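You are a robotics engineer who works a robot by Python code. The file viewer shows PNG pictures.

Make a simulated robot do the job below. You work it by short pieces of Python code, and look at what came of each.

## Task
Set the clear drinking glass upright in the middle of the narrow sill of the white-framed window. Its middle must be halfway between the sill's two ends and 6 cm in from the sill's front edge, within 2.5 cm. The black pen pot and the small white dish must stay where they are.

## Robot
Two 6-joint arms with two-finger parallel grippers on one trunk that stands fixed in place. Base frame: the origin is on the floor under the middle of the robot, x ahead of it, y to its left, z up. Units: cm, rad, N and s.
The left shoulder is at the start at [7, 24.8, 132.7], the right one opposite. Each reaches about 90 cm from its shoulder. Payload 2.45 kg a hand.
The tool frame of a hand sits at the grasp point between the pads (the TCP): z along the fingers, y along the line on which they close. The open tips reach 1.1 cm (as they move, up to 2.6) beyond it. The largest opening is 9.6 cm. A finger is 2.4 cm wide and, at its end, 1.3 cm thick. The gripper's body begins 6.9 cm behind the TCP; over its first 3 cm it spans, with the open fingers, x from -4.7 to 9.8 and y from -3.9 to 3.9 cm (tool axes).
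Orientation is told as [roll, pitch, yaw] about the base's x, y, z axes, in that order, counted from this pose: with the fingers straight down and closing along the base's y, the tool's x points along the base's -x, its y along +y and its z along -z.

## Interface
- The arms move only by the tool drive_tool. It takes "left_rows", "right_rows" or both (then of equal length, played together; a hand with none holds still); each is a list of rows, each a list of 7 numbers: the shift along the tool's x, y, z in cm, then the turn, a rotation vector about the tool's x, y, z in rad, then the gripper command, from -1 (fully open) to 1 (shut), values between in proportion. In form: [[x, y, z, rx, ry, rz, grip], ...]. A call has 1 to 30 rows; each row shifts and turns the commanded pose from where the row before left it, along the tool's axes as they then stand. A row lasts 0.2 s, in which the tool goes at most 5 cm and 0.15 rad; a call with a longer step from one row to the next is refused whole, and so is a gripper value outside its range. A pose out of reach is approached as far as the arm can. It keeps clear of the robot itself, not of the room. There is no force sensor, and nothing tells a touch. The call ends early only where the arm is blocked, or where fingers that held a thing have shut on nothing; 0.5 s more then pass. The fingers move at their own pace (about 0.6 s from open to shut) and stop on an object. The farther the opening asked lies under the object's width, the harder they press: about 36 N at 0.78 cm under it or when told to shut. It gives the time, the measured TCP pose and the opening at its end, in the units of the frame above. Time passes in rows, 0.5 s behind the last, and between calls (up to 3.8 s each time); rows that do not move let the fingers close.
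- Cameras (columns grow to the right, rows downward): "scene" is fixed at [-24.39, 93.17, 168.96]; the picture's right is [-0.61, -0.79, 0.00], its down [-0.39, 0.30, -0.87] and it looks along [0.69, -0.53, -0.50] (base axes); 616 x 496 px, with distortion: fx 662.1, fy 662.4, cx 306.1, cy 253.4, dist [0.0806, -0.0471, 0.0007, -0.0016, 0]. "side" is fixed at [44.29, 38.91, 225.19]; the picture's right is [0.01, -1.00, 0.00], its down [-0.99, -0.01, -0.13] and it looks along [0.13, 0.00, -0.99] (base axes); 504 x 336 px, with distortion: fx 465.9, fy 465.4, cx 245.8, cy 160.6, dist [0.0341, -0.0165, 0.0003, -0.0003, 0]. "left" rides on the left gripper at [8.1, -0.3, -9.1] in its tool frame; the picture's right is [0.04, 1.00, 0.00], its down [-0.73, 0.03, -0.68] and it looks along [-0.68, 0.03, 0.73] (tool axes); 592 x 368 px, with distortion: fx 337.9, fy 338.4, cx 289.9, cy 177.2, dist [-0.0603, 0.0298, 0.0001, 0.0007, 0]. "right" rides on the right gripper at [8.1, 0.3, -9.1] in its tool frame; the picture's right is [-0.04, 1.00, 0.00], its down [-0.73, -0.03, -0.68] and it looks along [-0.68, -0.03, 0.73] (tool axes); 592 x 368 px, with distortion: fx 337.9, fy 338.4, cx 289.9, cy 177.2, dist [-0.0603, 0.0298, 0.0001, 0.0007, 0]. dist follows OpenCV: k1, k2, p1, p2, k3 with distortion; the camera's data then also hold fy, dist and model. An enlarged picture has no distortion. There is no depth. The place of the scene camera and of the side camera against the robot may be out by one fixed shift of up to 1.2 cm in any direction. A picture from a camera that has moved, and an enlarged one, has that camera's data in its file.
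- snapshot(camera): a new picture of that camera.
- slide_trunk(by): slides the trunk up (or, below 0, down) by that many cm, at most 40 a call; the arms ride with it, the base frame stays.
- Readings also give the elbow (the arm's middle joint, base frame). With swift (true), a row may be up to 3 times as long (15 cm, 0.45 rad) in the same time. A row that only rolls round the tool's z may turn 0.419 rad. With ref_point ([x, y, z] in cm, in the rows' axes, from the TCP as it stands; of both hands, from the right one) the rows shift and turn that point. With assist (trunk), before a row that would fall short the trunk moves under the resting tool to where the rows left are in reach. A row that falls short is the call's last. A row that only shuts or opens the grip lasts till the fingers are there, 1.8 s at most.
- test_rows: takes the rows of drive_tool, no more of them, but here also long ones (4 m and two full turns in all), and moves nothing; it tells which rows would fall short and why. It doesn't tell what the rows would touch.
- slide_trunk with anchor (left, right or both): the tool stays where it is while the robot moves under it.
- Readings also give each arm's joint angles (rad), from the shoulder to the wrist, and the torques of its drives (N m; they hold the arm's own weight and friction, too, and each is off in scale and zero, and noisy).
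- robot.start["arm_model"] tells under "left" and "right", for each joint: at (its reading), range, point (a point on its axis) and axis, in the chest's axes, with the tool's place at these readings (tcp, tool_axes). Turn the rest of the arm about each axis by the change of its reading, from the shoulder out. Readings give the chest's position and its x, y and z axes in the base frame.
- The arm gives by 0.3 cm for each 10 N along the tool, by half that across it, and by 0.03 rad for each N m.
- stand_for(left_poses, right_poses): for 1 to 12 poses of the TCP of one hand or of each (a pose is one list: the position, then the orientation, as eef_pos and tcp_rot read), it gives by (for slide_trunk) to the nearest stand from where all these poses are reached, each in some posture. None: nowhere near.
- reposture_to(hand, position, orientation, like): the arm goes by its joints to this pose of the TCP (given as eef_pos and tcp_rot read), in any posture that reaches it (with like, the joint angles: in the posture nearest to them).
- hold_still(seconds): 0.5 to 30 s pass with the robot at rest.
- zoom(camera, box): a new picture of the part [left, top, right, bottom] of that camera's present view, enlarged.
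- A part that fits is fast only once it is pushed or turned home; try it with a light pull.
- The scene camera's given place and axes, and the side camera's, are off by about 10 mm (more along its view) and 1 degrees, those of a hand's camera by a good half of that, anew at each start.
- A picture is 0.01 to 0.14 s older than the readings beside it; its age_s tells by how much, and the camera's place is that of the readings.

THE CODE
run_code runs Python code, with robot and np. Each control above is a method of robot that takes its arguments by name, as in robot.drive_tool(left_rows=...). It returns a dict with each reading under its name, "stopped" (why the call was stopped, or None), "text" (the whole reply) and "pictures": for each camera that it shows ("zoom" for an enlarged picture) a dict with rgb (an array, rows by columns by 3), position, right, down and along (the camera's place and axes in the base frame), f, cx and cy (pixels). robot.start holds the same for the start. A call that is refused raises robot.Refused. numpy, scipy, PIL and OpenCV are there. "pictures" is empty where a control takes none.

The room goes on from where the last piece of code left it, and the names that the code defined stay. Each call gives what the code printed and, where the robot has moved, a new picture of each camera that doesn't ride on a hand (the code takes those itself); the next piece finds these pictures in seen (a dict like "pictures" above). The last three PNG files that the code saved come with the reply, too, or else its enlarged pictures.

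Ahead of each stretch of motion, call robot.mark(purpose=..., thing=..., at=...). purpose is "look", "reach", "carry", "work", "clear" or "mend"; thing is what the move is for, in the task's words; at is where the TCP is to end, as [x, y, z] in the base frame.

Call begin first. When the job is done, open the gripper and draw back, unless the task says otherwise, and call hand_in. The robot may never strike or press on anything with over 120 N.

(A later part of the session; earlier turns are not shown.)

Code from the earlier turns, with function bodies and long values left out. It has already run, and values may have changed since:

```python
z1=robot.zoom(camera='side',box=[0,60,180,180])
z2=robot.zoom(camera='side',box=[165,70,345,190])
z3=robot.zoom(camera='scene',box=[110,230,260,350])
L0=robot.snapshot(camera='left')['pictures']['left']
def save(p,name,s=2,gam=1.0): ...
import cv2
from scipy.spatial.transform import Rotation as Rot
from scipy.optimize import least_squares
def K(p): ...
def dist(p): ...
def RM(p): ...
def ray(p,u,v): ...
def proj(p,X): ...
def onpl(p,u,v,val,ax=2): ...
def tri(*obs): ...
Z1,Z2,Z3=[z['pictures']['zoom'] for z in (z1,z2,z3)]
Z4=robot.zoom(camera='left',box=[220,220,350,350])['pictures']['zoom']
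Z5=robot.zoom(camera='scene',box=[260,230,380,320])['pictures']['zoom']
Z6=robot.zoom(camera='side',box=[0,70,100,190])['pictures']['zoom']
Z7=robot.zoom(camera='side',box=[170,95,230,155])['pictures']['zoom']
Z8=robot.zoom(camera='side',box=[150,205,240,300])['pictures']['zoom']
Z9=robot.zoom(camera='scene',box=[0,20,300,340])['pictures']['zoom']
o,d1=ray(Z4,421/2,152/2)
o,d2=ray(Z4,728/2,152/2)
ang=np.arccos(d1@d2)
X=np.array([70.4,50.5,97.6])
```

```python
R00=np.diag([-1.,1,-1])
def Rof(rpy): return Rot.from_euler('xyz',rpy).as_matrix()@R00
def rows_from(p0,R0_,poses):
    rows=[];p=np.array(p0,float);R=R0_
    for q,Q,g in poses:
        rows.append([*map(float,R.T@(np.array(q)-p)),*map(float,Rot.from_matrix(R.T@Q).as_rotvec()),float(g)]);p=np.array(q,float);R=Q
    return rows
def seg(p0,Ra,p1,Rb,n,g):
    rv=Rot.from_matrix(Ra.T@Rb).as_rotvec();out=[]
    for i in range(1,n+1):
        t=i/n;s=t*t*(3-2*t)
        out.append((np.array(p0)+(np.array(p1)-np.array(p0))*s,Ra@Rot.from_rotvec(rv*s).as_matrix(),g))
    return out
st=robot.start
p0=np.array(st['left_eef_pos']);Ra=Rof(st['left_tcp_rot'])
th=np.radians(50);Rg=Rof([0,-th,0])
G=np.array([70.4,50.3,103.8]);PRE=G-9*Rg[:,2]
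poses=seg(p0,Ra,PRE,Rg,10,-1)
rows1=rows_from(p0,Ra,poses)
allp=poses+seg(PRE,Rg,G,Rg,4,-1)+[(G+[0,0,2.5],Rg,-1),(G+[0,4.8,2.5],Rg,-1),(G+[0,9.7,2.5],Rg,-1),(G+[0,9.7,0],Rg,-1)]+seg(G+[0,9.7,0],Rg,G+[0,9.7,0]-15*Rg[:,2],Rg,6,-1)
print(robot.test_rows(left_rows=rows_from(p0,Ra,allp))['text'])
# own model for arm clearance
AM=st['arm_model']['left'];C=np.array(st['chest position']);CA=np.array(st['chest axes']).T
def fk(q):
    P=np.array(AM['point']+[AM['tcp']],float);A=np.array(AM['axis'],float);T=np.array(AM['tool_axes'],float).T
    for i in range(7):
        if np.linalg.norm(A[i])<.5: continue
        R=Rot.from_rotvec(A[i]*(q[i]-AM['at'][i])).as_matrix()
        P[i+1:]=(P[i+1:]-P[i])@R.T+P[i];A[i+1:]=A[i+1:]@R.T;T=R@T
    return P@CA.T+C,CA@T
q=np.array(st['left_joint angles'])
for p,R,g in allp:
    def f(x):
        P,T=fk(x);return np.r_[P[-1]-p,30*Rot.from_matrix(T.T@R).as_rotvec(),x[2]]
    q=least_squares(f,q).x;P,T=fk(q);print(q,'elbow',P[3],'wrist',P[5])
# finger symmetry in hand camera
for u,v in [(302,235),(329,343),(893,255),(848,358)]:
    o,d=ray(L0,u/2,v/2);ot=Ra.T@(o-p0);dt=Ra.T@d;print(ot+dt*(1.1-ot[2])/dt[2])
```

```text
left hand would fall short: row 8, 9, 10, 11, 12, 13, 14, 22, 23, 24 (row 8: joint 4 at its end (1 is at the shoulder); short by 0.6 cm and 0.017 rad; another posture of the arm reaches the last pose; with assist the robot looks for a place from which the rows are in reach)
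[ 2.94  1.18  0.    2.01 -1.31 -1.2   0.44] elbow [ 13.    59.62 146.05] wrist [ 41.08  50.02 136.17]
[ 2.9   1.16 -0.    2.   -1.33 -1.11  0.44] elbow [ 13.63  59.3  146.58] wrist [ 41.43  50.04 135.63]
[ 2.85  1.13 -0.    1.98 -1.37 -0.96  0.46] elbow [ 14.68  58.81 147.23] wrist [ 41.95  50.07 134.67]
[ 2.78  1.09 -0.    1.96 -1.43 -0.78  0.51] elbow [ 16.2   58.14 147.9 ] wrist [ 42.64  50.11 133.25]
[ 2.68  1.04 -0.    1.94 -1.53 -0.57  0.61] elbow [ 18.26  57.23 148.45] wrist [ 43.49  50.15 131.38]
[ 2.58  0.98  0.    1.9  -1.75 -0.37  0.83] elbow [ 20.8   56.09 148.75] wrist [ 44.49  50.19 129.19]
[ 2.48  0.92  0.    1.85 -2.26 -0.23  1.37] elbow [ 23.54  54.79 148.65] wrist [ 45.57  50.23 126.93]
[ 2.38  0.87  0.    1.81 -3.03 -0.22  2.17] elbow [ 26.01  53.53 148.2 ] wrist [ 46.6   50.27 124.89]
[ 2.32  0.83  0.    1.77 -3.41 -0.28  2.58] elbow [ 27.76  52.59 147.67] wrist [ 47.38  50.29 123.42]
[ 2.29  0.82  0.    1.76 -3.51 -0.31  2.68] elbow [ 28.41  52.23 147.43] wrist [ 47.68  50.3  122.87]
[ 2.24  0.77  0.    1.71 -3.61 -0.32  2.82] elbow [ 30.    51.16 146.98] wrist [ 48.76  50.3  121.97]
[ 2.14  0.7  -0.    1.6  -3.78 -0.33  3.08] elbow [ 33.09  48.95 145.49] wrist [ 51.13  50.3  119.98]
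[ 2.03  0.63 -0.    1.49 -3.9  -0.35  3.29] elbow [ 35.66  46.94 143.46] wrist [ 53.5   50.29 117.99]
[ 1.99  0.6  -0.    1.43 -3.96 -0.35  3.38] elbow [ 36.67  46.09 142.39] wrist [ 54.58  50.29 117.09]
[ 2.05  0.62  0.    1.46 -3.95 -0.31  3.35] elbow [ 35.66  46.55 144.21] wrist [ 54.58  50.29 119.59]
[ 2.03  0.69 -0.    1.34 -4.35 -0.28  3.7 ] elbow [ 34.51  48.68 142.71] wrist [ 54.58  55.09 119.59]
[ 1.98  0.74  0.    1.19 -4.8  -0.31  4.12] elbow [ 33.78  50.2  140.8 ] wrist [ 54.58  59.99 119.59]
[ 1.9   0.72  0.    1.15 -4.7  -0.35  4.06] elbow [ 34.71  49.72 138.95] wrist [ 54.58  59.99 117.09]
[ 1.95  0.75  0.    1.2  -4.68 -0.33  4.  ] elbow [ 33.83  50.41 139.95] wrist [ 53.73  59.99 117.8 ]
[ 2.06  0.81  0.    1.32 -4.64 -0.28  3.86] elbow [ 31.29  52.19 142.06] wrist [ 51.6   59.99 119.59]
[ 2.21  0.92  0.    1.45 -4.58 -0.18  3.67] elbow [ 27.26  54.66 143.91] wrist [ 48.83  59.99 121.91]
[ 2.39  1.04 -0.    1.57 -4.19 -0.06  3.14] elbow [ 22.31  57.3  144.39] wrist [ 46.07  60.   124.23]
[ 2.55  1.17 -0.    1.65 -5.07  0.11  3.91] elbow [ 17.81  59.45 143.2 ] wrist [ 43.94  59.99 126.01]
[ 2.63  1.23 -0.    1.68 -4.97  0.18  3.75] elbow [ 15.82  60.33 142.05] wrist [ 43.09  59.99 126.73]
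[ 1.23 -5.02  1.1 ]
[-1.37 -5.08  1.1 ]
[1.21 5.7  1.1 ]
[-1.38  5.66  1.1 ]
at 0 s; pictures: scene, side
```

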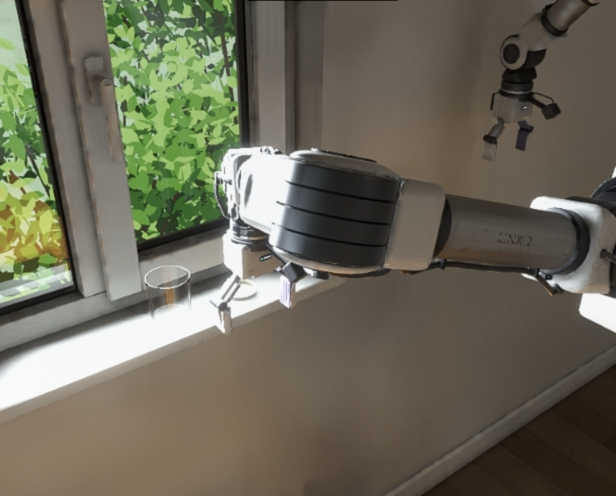

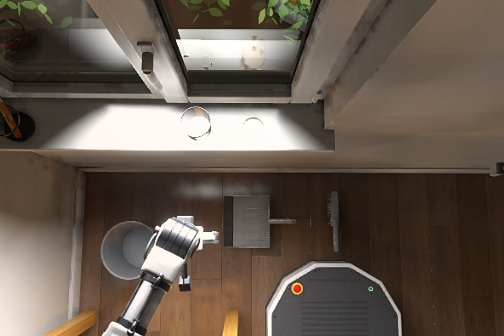

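```python
def ik(p,R,q):
    def f(x):
        P,T=fk(x);return np.r_[P[-1]-p,30*Rot.from_matrix(T.T@R).as_rotvec(),x[2]]
    r=least_squares(f,q);return r.x,r.cost
for thd in (25,30,35,40):
  for yaw in (0,-15,-25):
    Rg=Rof([0,-np.radians(thd),np.radians(yaw)]);PRE=G-9*Rg[:,2]
    q=np.array(st['left_joint angles']);out=[]
    for p,R,g in seg(p0,Ra,PRE,Rg,8,-1): q,c=ik(p,R,q)
    print(thd,yaw)
    for p in (PRE,G,G+[0,0,2],G+[0,9.7,2],G+[0,9.7,0],G+[0,9.7,0]-12*Rg[:,2]):
        q,c=ik(p,Rg,q);P,T=fk(q);print('   ',q,round(c,3),P[5])
```

```text
25 0
    [ 2.24  0.58 -0.    1.39 -0.34 -0.4  -0.26] 0.0 [ 57.87  50.29 130.68]
    [ 1.96  0.5   0.    1.15  0.06 -0.38 -0.55] 0.0 [ 61.67  50.29 122.53]
    [ 2.01  0.51 -0.    1.17 -0.   -0.4  -0.5 ] 0.0 [ 61.67  50.29 124.53]
    [ 1.87  0.61 -0.    0.83  0.13 -0.64 -0.72] 0.0 [ 61.67  59.99 124.53]
    [ 1.82  0.61 -0.    0.8   0.18 -0.62 -0.75] 0.0 [ 61.67  59.99 122.53]
    [ 2.25  0.73  0.    1.17 -0.29 -0.6  -0.48] 0.0 [ 56.6   59.99 133.4 ]
25 -15
    [ 2.21  0.62  0.    1.29 -0.07 -0.52 -0.78] 0.0 [ 58.29  53.53 130.68]
    [ 1.93  0.53 -0.    1.07  0.26 -0.52 -0.99] 0.0 [ 61.97  52.55 122.53]
    [ 1.98  0.53  0.    1.09  0.2  -0.53 -0.95] 0.0 [ 61.97  52.55 124.53]
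    [ 1.79  0.63  0.    0.67  0.28 -0.82 -1.06] 0.0 [ 61.97  62.25 124.53]
    [ 1.74  0.62 -0.    0.64  0.33 -0.81 -1.08] 0.0 [ 61.97  62.25 122.53]
    [ 2.17  0.75 -0.    1.01 -0.06 -0.77 -0.93] 0.0 [ 57.07  63.56 133.4 ]
25 -25
    [ 2.17  0.63 -0.    1.19  0.05 -0.64 -1.06] 0.0 [ 59.04  55.59 130.68]
    [ 1.9   0.53 -0.    0.99  0.33 -0.63 -1.21] 0.0 [ 62.49  53.98 122.53]
    [ 1.95  0.54 -0.    1.01  0.28 -0.65 -1.17] 0.0 [ 62.49  53.98 124.53]
    [ 1.7   0.62 -0.    0.49  0.37 -0.99 -1.24] 0.0 [ 62.49  63.68 124.53]
    [ 1.63  0.62  0.    0.44  0.41 -1.   -1.25] 0.0 [ 62.49  63.68 122.53]
    [ 2.08  0.74 -0.    0.84  0.07 -0.93 -1.18] 0.0 [ 57.89  65.82 133.4 ]
30 0
    [ 2.28  0.63 -0.    1.49 -0.44 -0.25 -0.19] 0.0 [ 55.57  50.29 129.49]
    [ 1.98  0.52  0.    1.23  0.22 -0.25 -0.73] 0.0 [ 60.07  50.29 121.69]
    [ 2.03  0.53 -0.    1.25  0.12 -0.27 -0.64] 0.0 [ 60.07  50.29 123.69]
    [ 1.91  0.64  0.    0.93  0.23 -0.5  -0.83] 0.0 [ 60.07  59.99 123.69]
    [ 1.86  0.64 -0.    0.91  0.29 -0.49 -0.88] 0.0 [ 60.07  59.99 121.69]
    [ 2.31  0.8   0.    1.29 -0.36 -0.46 -0.46] 0.0 [ 54.07  59.99 132.09]
30 -15
    [ 2.24  0.68  0.    1.37 -0.   -0.4  -0.89] 0.0 [ 56.08  54.13 129.49]
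    [ 1.95  0.55 -0.    1.14  0.44 -0.43 -1.19] 0.0 [ 60.42  52.96 121.69]
    [ 2.    0.56 -0.    1.16  0.36 -0.44 -1.13] 0.0 [ 60.42  52.96 123.69]
    [ 1.84  0.66 -0.    0.77  0.39 -0.72 -1.18] 0.0 [ 60.42  62.66 123.69]
    [ 1.78  0.65  0.    0.74  0.44 -0.72 -1.21] 0.0 [ 60.42  62.66 121.69]
    [ 2.23  0.81 -0.    1.11 -0.03 -0.66 -1.  ] 0.0 [ 54.63  64.21 132.09]
30 -25
    [ 2.2   0.69  0.    1.26  0.14 -0.56 -1.19] 0.0 [ 56.96  56.56 129.49]
    [ 1.92  0.56 -0.    1.05  0.48 -0.57 -1.38] 0.0 [ 61.04  54.65 121.7 ]
    [ 1.96  0.57 -0.    1.07  0.42 -0.58 -1.33] 0.0 [ 61.04  54.65 123.7 ]
    [ 1.74  0.65  0.    0.6   0.46 -0.91 -1.34] 0.0 [ 61.04  64.35 123.7 ]
    [ 1.68  0.65  0.    0.56  0.5  -0.91 -1.36] 0.0 [ 61.04  64.35 121.7 ]
    [ 2.13  0.8   0.    0.93  0.12 -0.85 -1.27] 0.0 [ 55.6   66.89 132.09]
35 0
    [ 2.3   0.68 -0.    1.58 -0.7  -0.11  0.03] 0.0 [ 53.39  50.29 128.1 ]
    [ 2.    0.55  0.    1.3   0.68 -0.15 -1.21] 0.0 [ 58.55  50.29 120.73]
    [ 2.05  0.55  0.    1.32  0.47 -0.16 -1.02] 0.0 [ 58.55  50.29 122.73]
    [ 1.94  0.67 -0.    1.02  0.4  -0.39 -1.02] 0.0 [ 58.55  59.99 122.73]
    [ 1.89  0.66 -0.    0.99  0.49 -0.39 -1.1 ] 0.0 [ 58.55  59.99 120.73]
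    [ 2.36  0.87  0.    1.39 -0.44 -0.32 -0.44] 0.0 [ 51.67  59.99 130.55]
35 -15
    [ 2.27  0.73 -0.    1.45  0.15 -0.3  -1.09] 0.0 [ 53.97  54.69 128.1 ]
    [ 1.96  0.58  0.    1.19  0.7  -0.37 -1.47] 0.0 [ 58.96  53.36 120.73]
    [ 2.01  0.59 -0.    1.22  0.6  -0.37 -1.38] 0.0 [ 58.96  53.36 122.73]
    [ 1.86  0.68 -0.    0.85  0.53 -0.65 -1.33] 0.0 [ 58.96  63.06 122.73]
    [ 1.81  0.68  0.    0.82  0.59 -0.65 -1.37] 0.0 [ 58.96  63.06 120.73]
    [ 2.27  0.88  0.    1.19  0.02 -0.56 -1.11] 0.0 [ 52.31  64.84 130.56]
35 -25
    [ 2.22  0.74  0.    1.32  0.27 -0.49 -1.35] 0.0 [ 54.98  57.48 128.1 ]
    [ 1.92  0.59 -0.    1.1   0.67 -0.54 -1.57] 0.0 [ 59.66  55.3  120.73]
    [ 1.97  0.6   0.    1.12  0.6  -0.54 -1.52] 0.0 [ 59.66  55.3  122.73]
    [ 1.77  0.68  0.    0.68  0.57 -0.85 -1.46] 0.0 [ 59.66  65.   122.73]
    [ 1.71  0.67 -0.    0.63  0.62 -0.86 -1.49] 0.0 [ 59.66  65.   120.73]
    [ 2.16  0.86 -0.    1.    0.2  -0.78 -1.37] 0.0 [ 53.42  67.91 130.56]
40 0
    [ 2.31  0.73  0.    1.65 -2.62 -0.05  1.9 ] 0.0 [ 51.34  50.3  126.52]
    [ 2.    0.57 -0.    1.35 -4.67 -0.14  4.12] 0.0 [ 57.13  50.29 119.63]
    [ 2.05  0.57  0.    1.37 -4.85 -0.12  4.28] 0.0 [ 57.13  50.29 121.63]
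    [ 1.96  0.69  0.    1.08 -5.59 -0.31  4.95] 0.0 [ 57.12  59.99 121.63]
    [ 1.9   0.68  0.    1.06 -5.48 -0.32  4.85] 0.0 [ 57.12  59.99 119.63]
    [ 2.4   0.94  0.    1.48 -6.83 -0.2   5.89] 0.0 [ 49.41  59.99 128.82]
40 -15
    [ 2.28  0.79  0.    1.5   0.45 -0.23 -1.43] 0.0 [ 51.99  55.22 126.52]
    [ 1.97  0.61  0.    1.24  1.02 -0.35 -1.8 ] 0.0 [ 57.58  53.73 119.63]
    [ 2.02  0.62  0.    1.26  0.92 -0.34 -1.72] 0.0 [ 57.57  53.73 121.63]
    [ 1.88  0.71  0.    0.91  0.7  -0.6  -1.52] 0.0 [ 57.57  63.43 121.63]
    [ 1.82  0.7  -0.    0.88  0.76 -0.61 -1.56] 0.0 [ 57.57  63.43 119.63]
    [ 2.31  0.95 -0.    1.26  0.12 -0.48 -1.25] 0.0 [ 50.12  65.42 128.82]
40 -25
    [ 2.23  0.8   0.    1.37  0.45 -0.44 -1.57] 0.0 [ 53.12  58.35 126.53]
    [ 1.92  0.62 -0.    1.13  0.87 -0.53 -1.79] 0.0 [ 58.36  55.9  119.63]
    [ 1.98  0.63  0.    1.16  0.8  -0.52 -1.73] 0.0 [ 58.36  55.9  121.63]
    [ 1.78  0.71  0.    0.73  0.7  -0.82 -1.59] 0.0 [ 58.36  65.6  121.63]
    [ 1.72  0.7  -0.    0.69  0.76 -0.83 -1.62] 0.0 [ 58.36  65.6  119.63]
    [ 2.18  0.91 -0.    1.06  0.29 -0.74 -1.5 ] 0.0 [ 51.37  68.86 128.82]
at 0 s; pictures: none, as the robot has not moved
```

```python
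Rg=Rof([0,-np.radians(30),np.radians(-10)])
G=np.array([70.4,50.1,103.8]);PRE=G-9*Rg[:,2]
poses=seg(p0,Ra,PRE,Rg,11,-1);rows1=rows_from(p0,Ra,poses)
allp=poses+seg(PRE,Rg,G,Rg,4,-1)+[(G+[0,0,2],Rg,-1),(G+[0,4.8,2],Rg,-1),(G+[0,9.7,2],Rg,-1),(G+[0,9.7,0],Rg,-1)]+seg(G+[0,9.7,0],Rg,G+[0,9.7,0]-15*Rg[:,2],Rg,6,-1)
t=robot.test_rows(left_rows=rows_from(p0,Ra,allp))['text'];print(t)
if 'would fall short:' not in t:
    robot.mark(purpose='reach',thing='clear drinking glass',at=G.tolist())
    r=robot.drive_tool(left_rows=rows1);print(r['text']);print(PRE)
    L1=robot.snapshot(camera='left')['pictures']['left'];save(L1,'a.png',2.5,0.9)
```

```text
every row is in reach
t: 3.4
left_eef_pos: [65.69, 50.75, 111.67]
left_tcp_rot: [0.003, -0.526, -0.174]
left_opening: 9.59
left_joint angles: [2.288, 0.679, 0.0, 1.463, -0.178, -0.316, -0.648]
left_joint torques: [18.22, -8.53, -0.33, -5.68, 0.13, 0.47, 0.02]
left_elbow: [31.05, 48.55, 149.57]
right_eef_pos: [56.37, -24.73, 118.91]
right_tcp_rot: [-0.003, 0.002, 0.0]
right_opening: 9.6
right_joint angles: [2.484, 0.002, 0.0, 1.74, -0.002, -0.742, 0.0]
right_joint torques: [21.69, -2.71, -1.68, -7.23, 0.14, 0.16, 0.04]
right_elbow: [32.29, -24.71, 160.42]
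left joints allow a turn about the tool's z of: [2.269, -3.665]
trunk travel left (down, up): [-81.2, 2.8]
chest position: [0.52, 0.06, 132.71]
chest axes: [[1.0, 0.0, -0.0039], [0.0, 1.0, -0.0012], [0.0039, 0.0012, 1.0]]
[ 65.97  50.88 111.59]
at 3 s; pictures: scene, side, a.png
```

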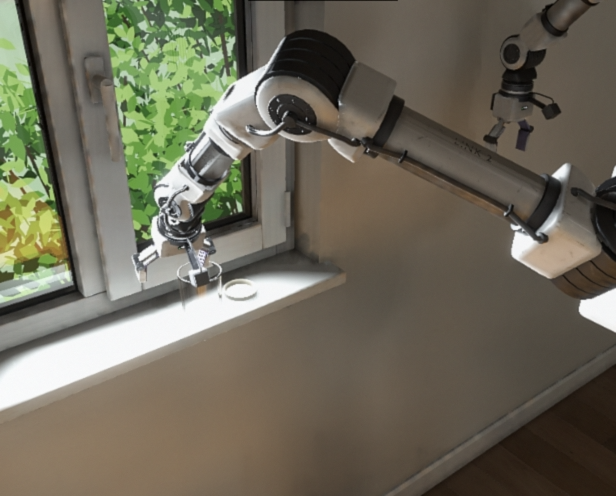

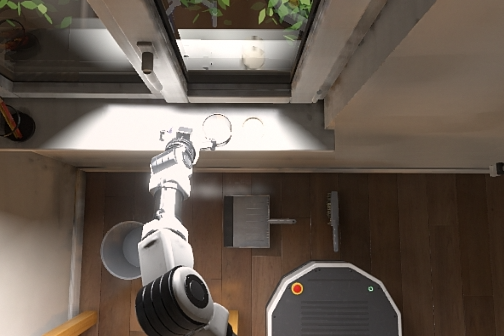

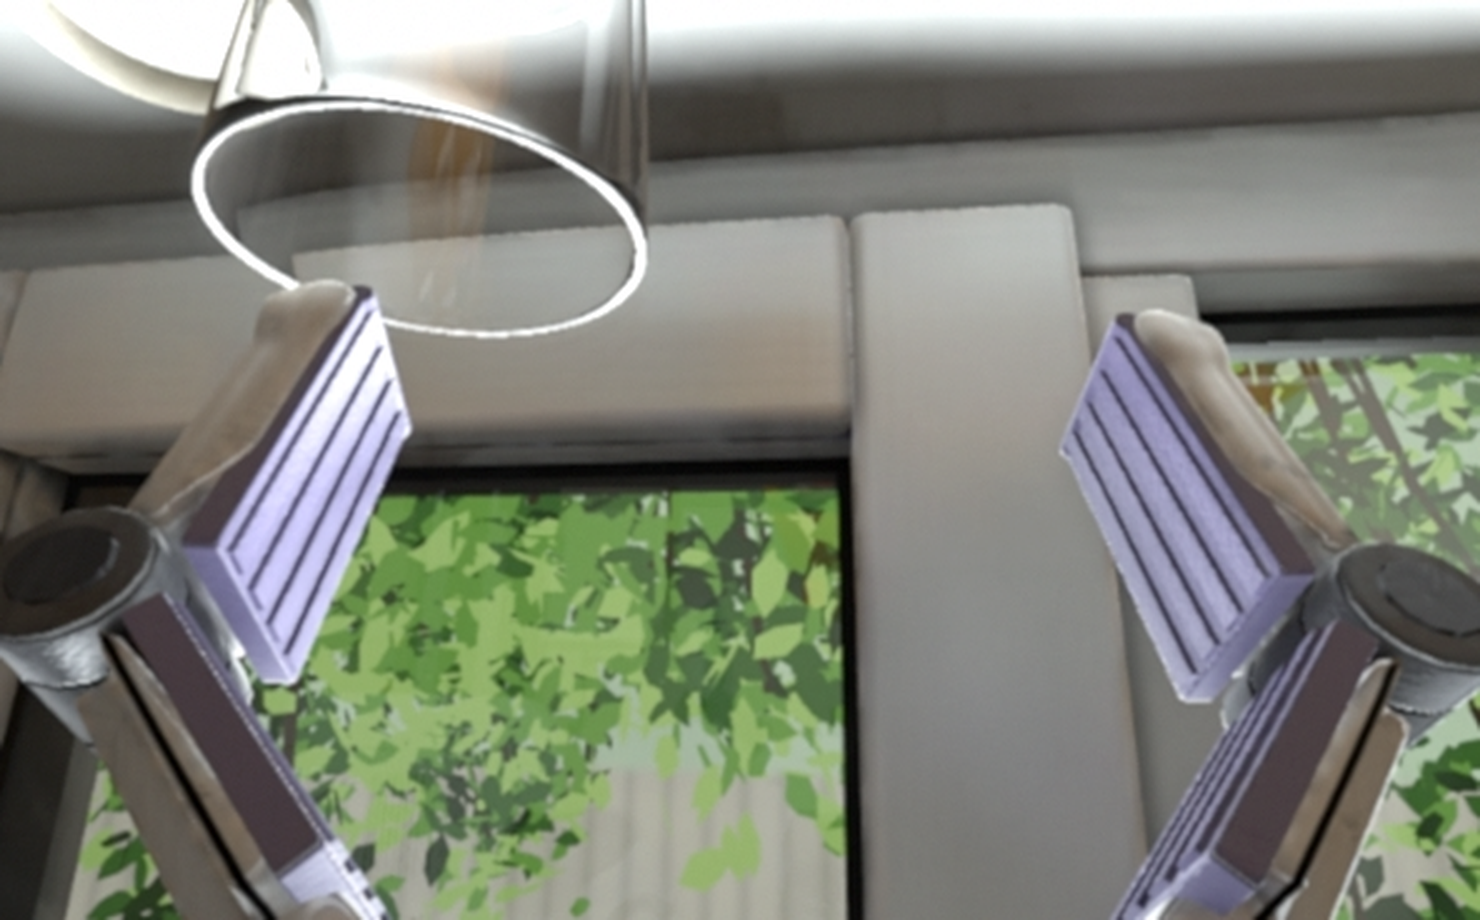

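```python
Y2=robot.zoom(camera='side',box=[165,70,345,190])['pictures']['zoom']
Y7=robot.zoom(camera='side',box=[185,100,275,160])['pictures']['zoom']
Y3=robot.zoom(camera='scene',box=[120,220,270,340])['pictures']['zoom']
Y4=robot.zoom(camera='left',box=[0,0,330,150])['pictures']['zoom']
save(Y7,'a.png',3);save(Y3,'b.png',2);save(Y4,'c.png',2.5)
```

```text
at 3 s; pictures: a.png, b.png, c.png
```

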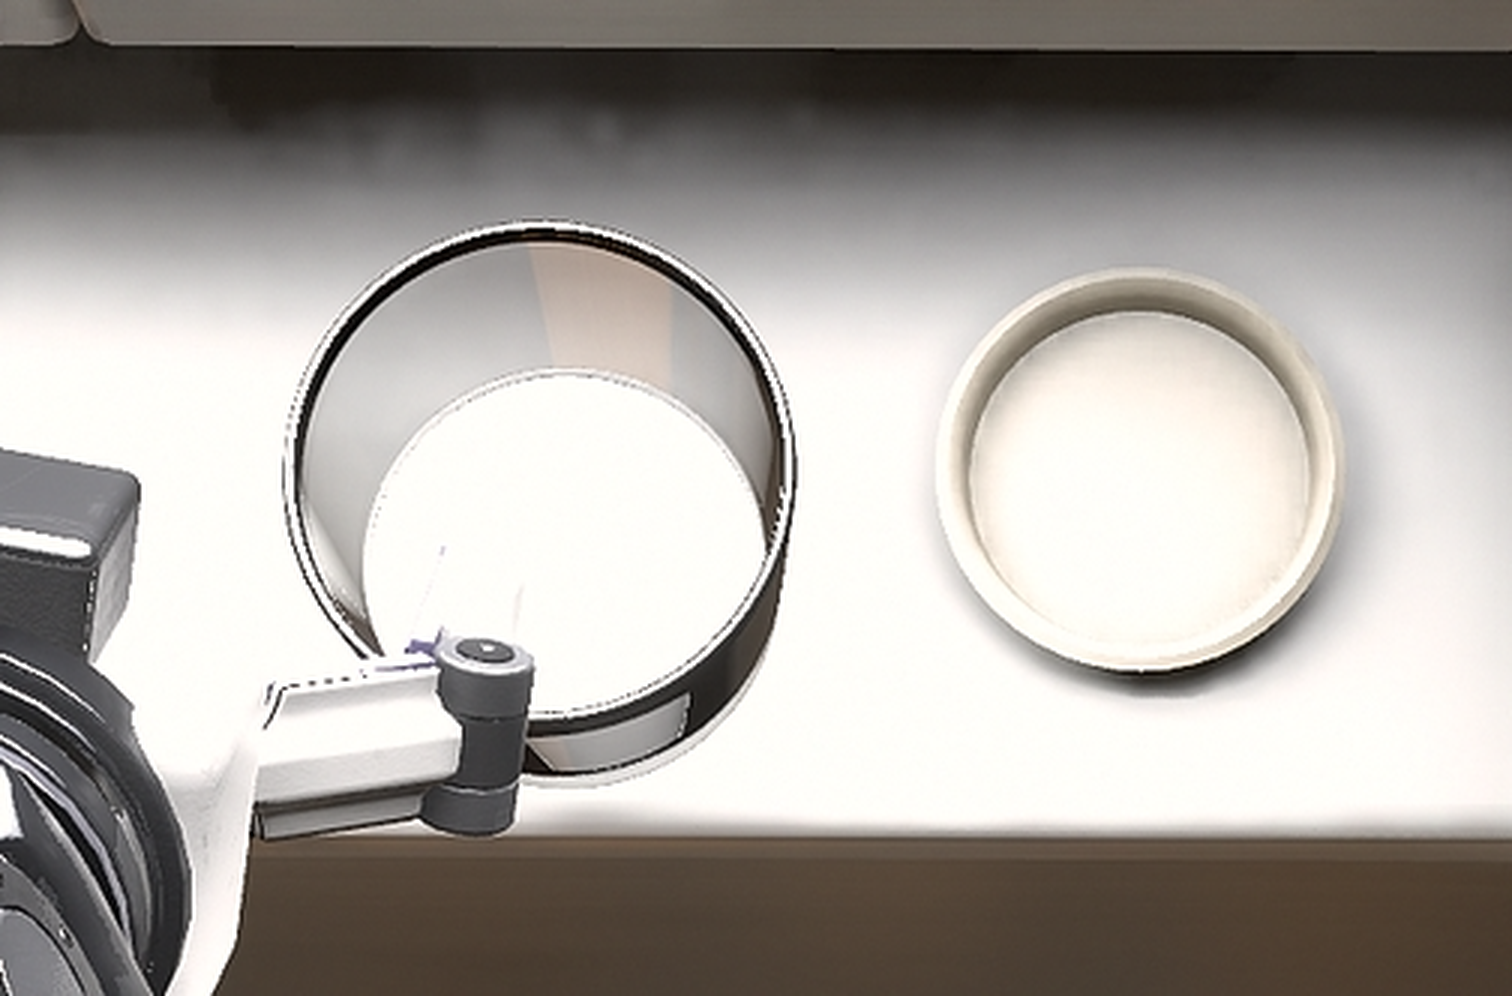

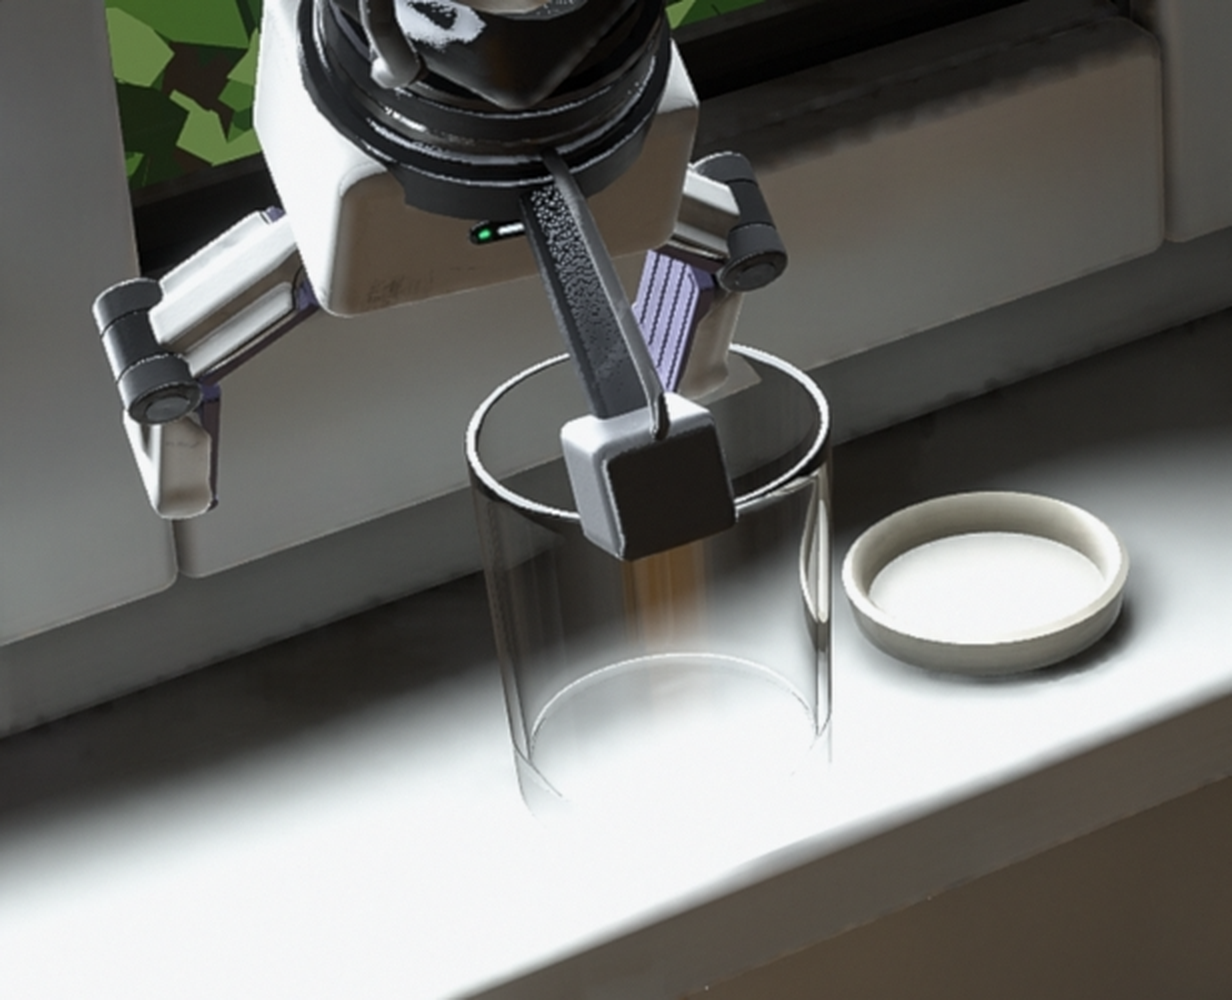

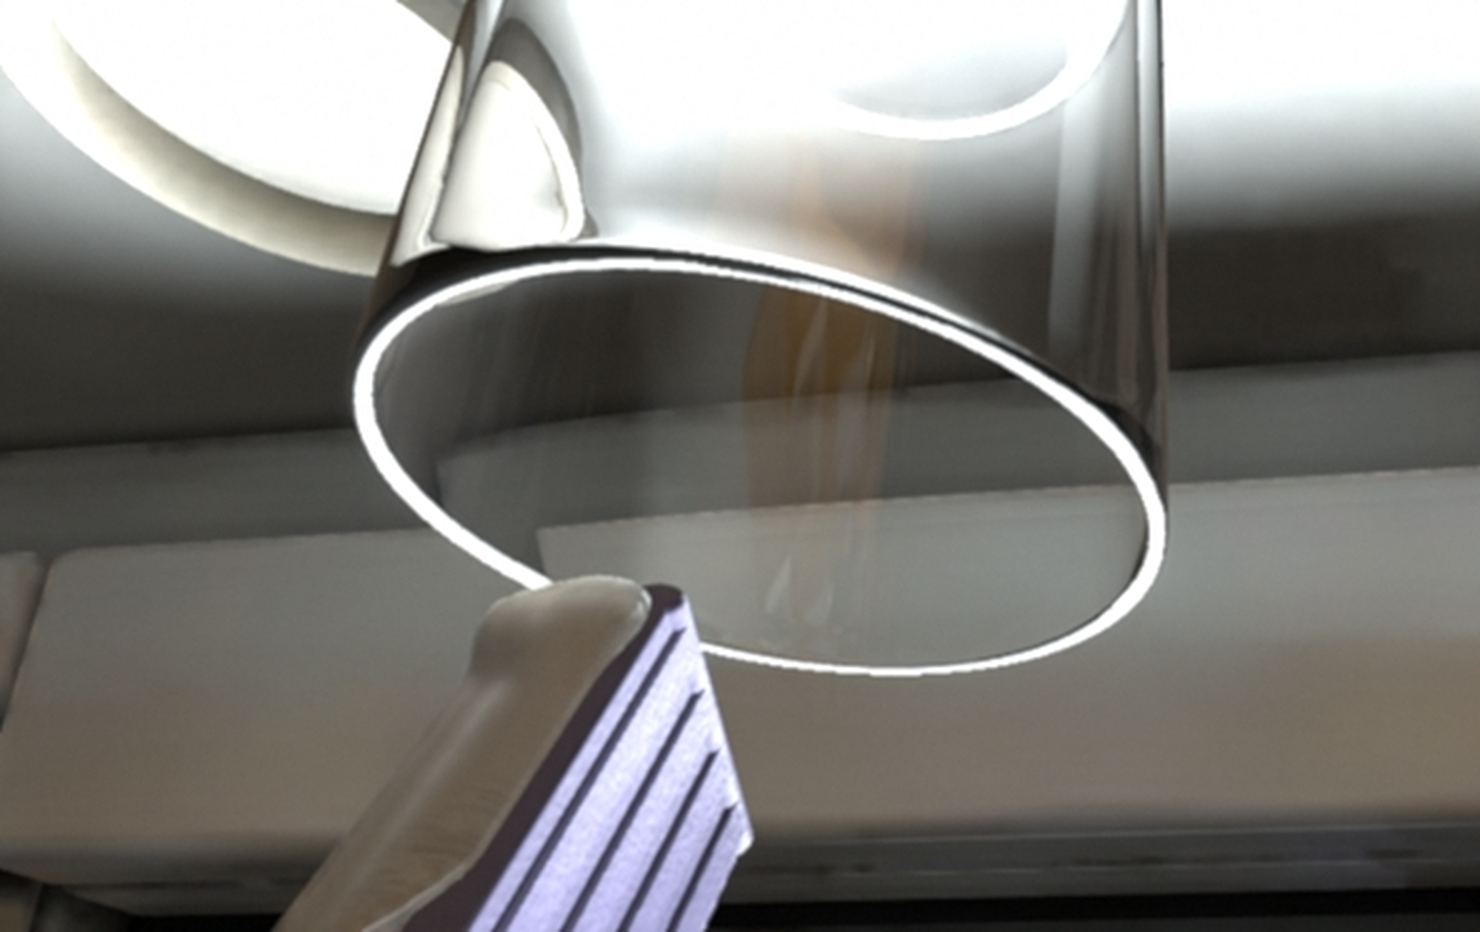

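```python
def circ(p,pts,z):
    X=np.array([onpl(p,u,v,z) for u,v in pts])[:,:2]
    r=least_squares(lambda c:np.linalg.norm(X-c[:2],axis=1)-c[2],[*X.mean(0),4]);return r.x,np.abs(r.fun).max().round(2)
rimY4=np.array([(363,400),(400,322),(500,277),(640,263),(800,284),(950,331),(1080,407),(1145,482),(1157,535),(1120,610),(1030,657),(900,673),(760,660),(520,574),(420,505)])/2.5
rimY7=np.array([(287,468),(792,468),(541,224),(541,714)])/3
rimZ7=np.array([(431,440),(936,440),(684,196),(684,686)])/3
rimZ4=np.array([(367,556),(769,556),(570,465),(570,651),(440,489),(700,491),(440,624),(700,623)])/2
for z in (106,106.5,107,107.5,108):
    print(z,'hand now',circ(Y4,rimY4,z),'side now',circ(Y7,rimY7,z),'hand before',circ(Z4,rimZ4,z),'side before',circ(Z7,rimZ7,z))
print('dish',onpl(Y7,1140/3,469/3,99),onpl(Z2,249,160.5,99))
p1=np.array(r['left_eef_pos']);R1=Rof(r['left_tcp_rot'])
print('sash',tri((Z4,915/2,476/2),(L1,1066/2.5,206/2.5)),tri((Z4,657/2,475/2),(L1,848/2.5,222/2.5)))
print('side sash',onpl(Z7,212/3,126/3,102.2),onpl(Z7,578/3,122/3,102.2))
```

```text
106 hand now (array([69.48, 43.79,  4.62]), np.float64(0.08)) side now (array([68.91, 46.65,  3.95]), np.float64(0.02)) hand before (array([74.28, 50.23,  4.4 ]), np.float64(0.18)) side before (array([70.64, 52.23,  3.96]), np.float64(0.02))
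106.5 hand now (array([68.67, 44.25,  4.38]), np.float64(0.08)) side now (array([68.8 , 46.62,  3.93]), np.float64(0.02)) hand before (array([73.18, 50.22,  4.28]), np.float64(0.18)) side before (array([70.53, 52.17,  3.94]), np.float64(0.02))
107 hand now (array([67.87, 44.72,  4.13]), np.float64(0.08)) side now (array([68.7 , 46.58,  3.91]), np.float64(0.02)) hand before (array([72.08, 50.2 ,  4.16]), np.float64(0.17)) side before (array([70.42, 52.12,  3.93]), np.float64(0.02))
107.5 hand now (array([67.06, 45.18,  3.89]), np.float64(0.07)) side now (array([68.6 , 46.55,  3.9 ]), np.float64(0.02)) hand before (array([70.98, 50.19,  4.05]), np.float64(0.17)) side before (array([70.31, 52.06,  3.91]), np.float64(0.02))
108 hand now (array([66.25, 45.64,  3.64]), np.float64(0.07)) side now (array([68.49, 46.52,  3.88]), np.float64(0.02)) hand before (array([69.88, 50.18,  3.93]), np.float64(0.16)) side before (array([70.2 , 52.  ,  3.89]), np.float64(0.02))
dish [70.42 37.11 99.  ] [70.49 36.9  99.  ]
sash (array([ 68.36,  56.87, 106.74]), [np.float64(0.11004951495684735), np.float64(0.11004951495685485)]) (array([ 70.92,  52.43, 105.4 ]), [np.float64(0.445876460615911), np.float64(0.4458764606158893)])
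side sash [ 76.65  60.48 102.2 ] [ 76.77  54.5  102.2 ]
at 3 s; pictures: none, as the robot has not moved
```

```python
F1=robot.zoom(camera='left',box=[0,100,296,284])['pictures']['zoom']
F2=robot.zoom(camera='left',box=[296,110,592,294])['pictures']['zoom']
Y8=robot.zoom(camera='side',box=[150,108,240,168])['pictures']['zoom']
save(F1,'a.png',2.5);save(F2,'b.png',2.5);save(Y8,'c.png',3,1.6)
```

```text
at 3 s; pictures: a.png, b.png, c.png
```

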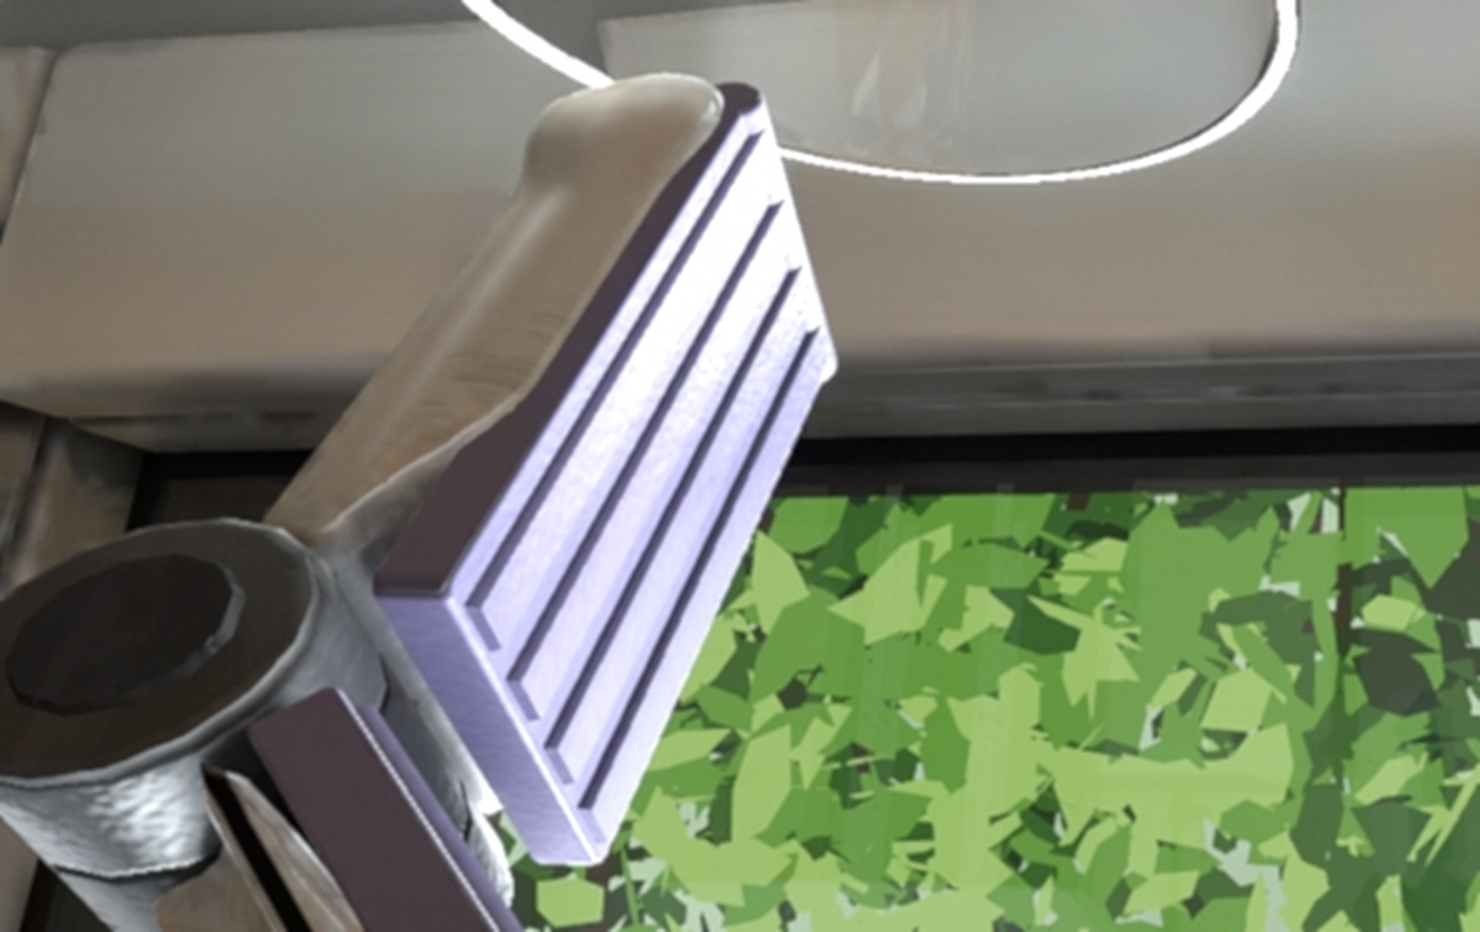

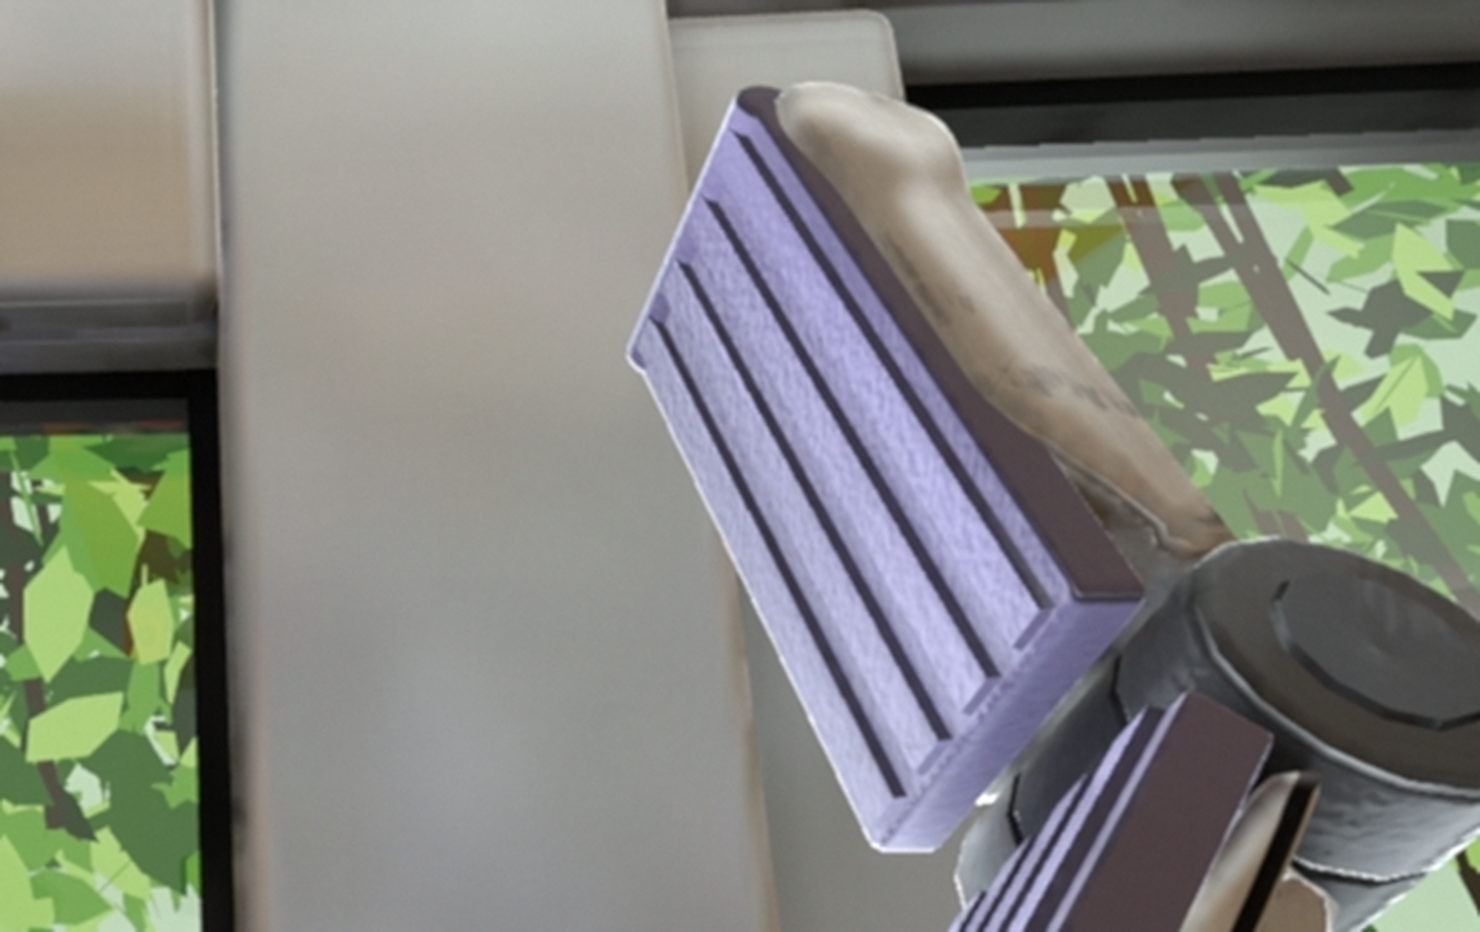

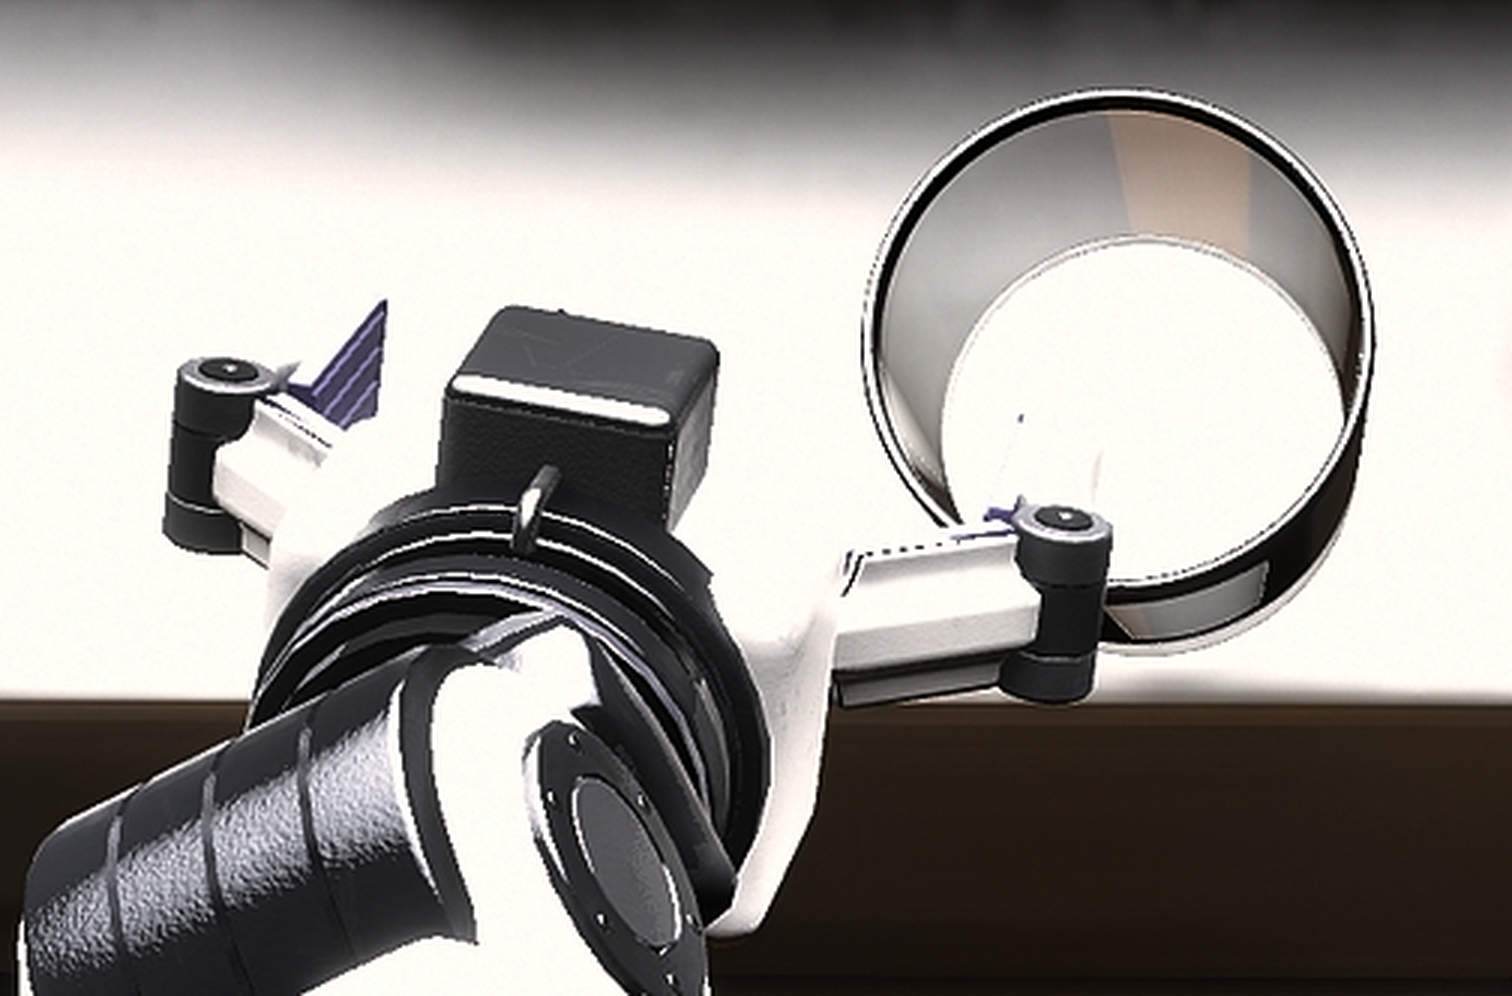

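```python
P0=(p0,Ra);P1=(p1,R1)
def adj(p,d,pose=None):
    q=dict(p);t=d[:3];w=d[3:]
    if pose is not None: t=pose[1]@t;w=pose[1]@w
    M=Rot.from_rotvec(w).as_matrix();q['position']=p['position']+t
    for k in('right','down','along'):q[k]=M@p[k]
    return q
names=dict(h=np.zeros(6),d=np.zeros(6),s=np.zeros(6),pad=[1.1,4.85,1.05,-2.5,4.9],kn=[1.4,6,-3.2],rim=[70.4,50.2,68.6,44.7,107.3,3.92],A=[76.7,59,102.2],B=[76.7,53,102.2],sill=[64.4,97.5,0],dish=[70.4,35.5,99,3.2])
sl={};x0=[]
for k,v in names.items(): sl[k]=slice(len(x0),len(x0)+len(v));x0+=list(v)
def res(x,verbose=False):
    V={k:x[s] for k,s in sl.items()};E=[]
    H0=lambda p:adj(p,V['h'],P0);H1=lambda p:adj(p,V['h'],P1);D=lambda p:adj(p,V['d']);S=lambda p:adj(p,V['s'])
    def pt(c,uv,s,X,sig):
        o,d=ray(c,uv[0]/s,uv[1]/s);e=np.cross(X-o,d);E.extend(e/sig)
        if verbose: print(uv,np.linalg.norm(e).round(2),end='; ')
    w,ys,zt,zb,yb=V['pad'];kx,ky,kz=V['kn']
    T=lambda P,v:P[0]+P[1]@np.array(v)
    c=H1(F1)
    for uv,v in [((762,92),(w,-ys,zt)),((838,368),(-w,-ys,zt)),((602,864),(-w,-yb,zb)),((448,596),(w,-yb,zb)),((120,634),(kx,-ky,kz))]: pt(c,uv,2.5,T(P1,v),.04)
    c=H1(F2)
    for uv,v in [((738,93),(w,ys,zt)),((626,355),(-w,ys,zt)),((877,852),(-w,yb,zb)),((1073,599),(w,yb,zb))]: pt(c,uv,2.5,T(P1,v),.04)
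    c=D(Y8)
    for uv,v in [((386,299),(-w,ys,zt)),((1020,413),(-w,-ys,zt)),((228,370),(-kx,ky,kz)),((1063,518),(-kx,-ky,kz))]: pt(c,uv,3,T(P1,v),.07)
    c=S(Y3)
    for uv,v in [((166,406),(kx,ky,kz)),((755,272),(kx,-ky,kz)),((218,505),(w,ys,zt))]: pt(c,uv,2,T(P1,v),.07)
    pt(S(Z3),(463,318),1,T(P0,(kx,ky,kz)),.2);pt(S(Z3),(502,423),1,T(P0,(w,ys,zt)),.2)
    pt(S(Z5),(300,842),2,T(P0,(w,-ys,zt)),.2);pt(S(Z5),(202,768),2,T(P0,(-w,-ys,zt)),.2)
    pt(D(Z7),(212,126),3,V['A'],.2);pt(S(Z9),(360,876),2,V['A'],.2);pt(H0(Z4),(915,476),2,V['A'],.3);pt(H1(L1),(1066,206),2.5,V['A'],.2)
    pt(D(Z7),(580,122),3,V['B'],.2);pt(S(Y3),(180,580),2,V['B'],.2);pt(H0(Z4),(657,470),2,V['B'],.3);pt(H1(L1),(848,218),2.5,V['B'],.2)
    def cir(c,pts,cx,cy,z,rad,sig):
        e=[np.linalg.norm(onpl(c,u,v,z)[:2]-[cx,cy])-rad for u,v in pts];E.extend(np.array(e)/sig)
        if verbose: print('\ncir',np.array(e))
    a=V['rim']
    cir(H1(Y4),rimY4,a[2],a[3],a[4],a[5],.1);cir(D(Y7),rimY7,a[2],a[3],a[4],a[5],.05)
    cir(S(Y3),np.array([(472,440),(825,415),(520,376),(520,502),(780,363),(780,486)])/2,a[2],a[3],a[4],a[5],.15)
    cir(H0(Z4),rimZ4,a[0],a[1],a[4],a[5],.4);cir(D(Z7),rimZ7,a[0],a[1],a[4],a[5],.05)
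    cir(S(Z3),[(142,203),(326,187),(245,150),(225,243)],a[0],a[1],a[4],a[5],.1)
    cir(D(Y7),np.array([(936,469),(1345,469),(1140,267),(1140,670)])/3,*V['dish'],.08)
    cir(S(Y3),np.array([(842,577),(1129,560),(990,491),(980,645)])/2,*V['dish'],.15)
    sx,sz,sk=V['sill']
    for c,u,v,sig in [(D(Z7),735/3,917/3,.1),(D(Y7),1400/3,840/3,.1),(D(Z6),300/3,657/3,.15),(S(Y3),443/2,999/2,.2),(S(Y3),1230/2,697/2,.2),(H0(L0),150,214,.3),(H0(L0),435,220,.3)]:
        X=onpl(c,u,v,sz);e=X[0]-sx-sk*(X[1]-60);E.append(e/sig)
        if verbose: print('edge',round(e,2),end=' ')
    E.extend(V['h']/[.5,.4,.5,.01,.01,.01]);E.extend(V['d']/[1.2,1.2,1.6,.015,.015,.015]);E.extend(V['s']/[1.4,1.4,1.4,.015,.015,.015])
    E+= [(ys-4.82)/.1,(zt-1.05)/.1,sk/.02]
    return np.array(E)
sol=least_squares(res,x0,x_scale='jac');res(sol.x,True);V={k:sol.x[s] for k,s in sl.items()}
sd=np.sqrt(np.diag(np.linalg.inv(sol.jac.T@sol.jac)))
print();np.set_printoptions(precision=3)
for k in V: print(k,V[k],sd[sl[k]])
a=onpl(adj(Z6,V['d']),112/3,655/3,V['sill'][1]);b=onpl(adj(Z2,V['d']),472,222,V['sill'][1]);print(a,b,(a+b)/2, onpl(adj(Z5,V['s']),880/2,572/2,V['sill'][0],0))
```

```text
(762, 92) 0.03; (838, 368) 0.02; (602, 864) 0.02; (448, 596) 0.02; (120, 634) 0.01; (738, 93) 0.02; (626, 355) 0.01; (877, 852) 0.02; (1073, 599) 0.03; (386, 299) 0.01; (1020, 413) 0.03; (228, 370) 0.01; (1063, 518) 0.02; (166, 406) 0.0; (755, 272) 0.05; (218, 505) 0.03; (463, 318) 0.08; (502, 423) 0.05; (300, 842) 0.02; (202, 768) 0.04; (212, 126) 0.11; (360, 876) 0.14; (915, 476) 0.11; (1066, 206) 0.01; (580, 122) 0.02; (180, 580) 0.06; (657, 470) 0.18; (848, 218) 0.07; 
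cir [ 0.01  0.01 -0.01 -0.   -0.01  0.01  0.03  0.02 -0.02 -0.04  0.01  0.04
  0.04 -0.05  0.01]

cir [ 0.02  0.01 -0.02 -0.03]

cir [-0.09 -0.04  0.   -0.01 -0.    0.05]

cir [ 0.01 -0.07 -0.11  0.12 -0.17 -0.19 -0.08 -0.16]

cir [ 0.03  0.01 -0.01 -0.02]

cir [-0.02  0.04 -0.02  0.02]

cir [-0.02 -0.01 -0.    0.  ]

cir [ 0.03 -0.03  0.05  0.05]
edge -0.0 edge 0.0 edge -0.0 edge 0.16 edge -0.15 edge 0.14 edge -0.19 
h [-1.015 -0.42   0.889 -0.003  0.009 -0.005] [0.052 0.057 0.122 0.003 0.003 0.003]
d [-0.615 -0.627 -0.105 -0.011 -0.003 -0.005] [0.817 0.702 0.81  0.006 0.007 0.004]
s [-1.408 -0.48  -0.225 -0.017 -0.003  0.008] [0.457 0.568 0.579 0.004 0.004 0.004]
pad [ 1.175  4.829  1.024 -3.236  4.978] [0.019 0.039 0.096 0.104 0.045]
kn [ 1.335  6.117 -3.662] [0.062 0.052 0.122]
rim [ 70.173  50.017  68.445  44.507 106.983   3.915] [0.093 0.053 0.088 0.065 0.108 0.029]
A [ 76.626  58.439 101.743] [0.256 0.131 0.247]
B [ 76.681  52.348 101.741] [0.267 0.126 0.257]
sill [64.172 97.459 -0.   ] [0.158 0.211 0.005]
dish [70.193 34.943 99.007  3.419] [0.165 0.157 0.207 0.042]
[ 64.179 107.117  97.459] [64.395 12.242 97.459] [64.287 59.679 97.459] [64.172 12.577 95.267]
at 3 s; pictures: none, as the robot has not moved
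```

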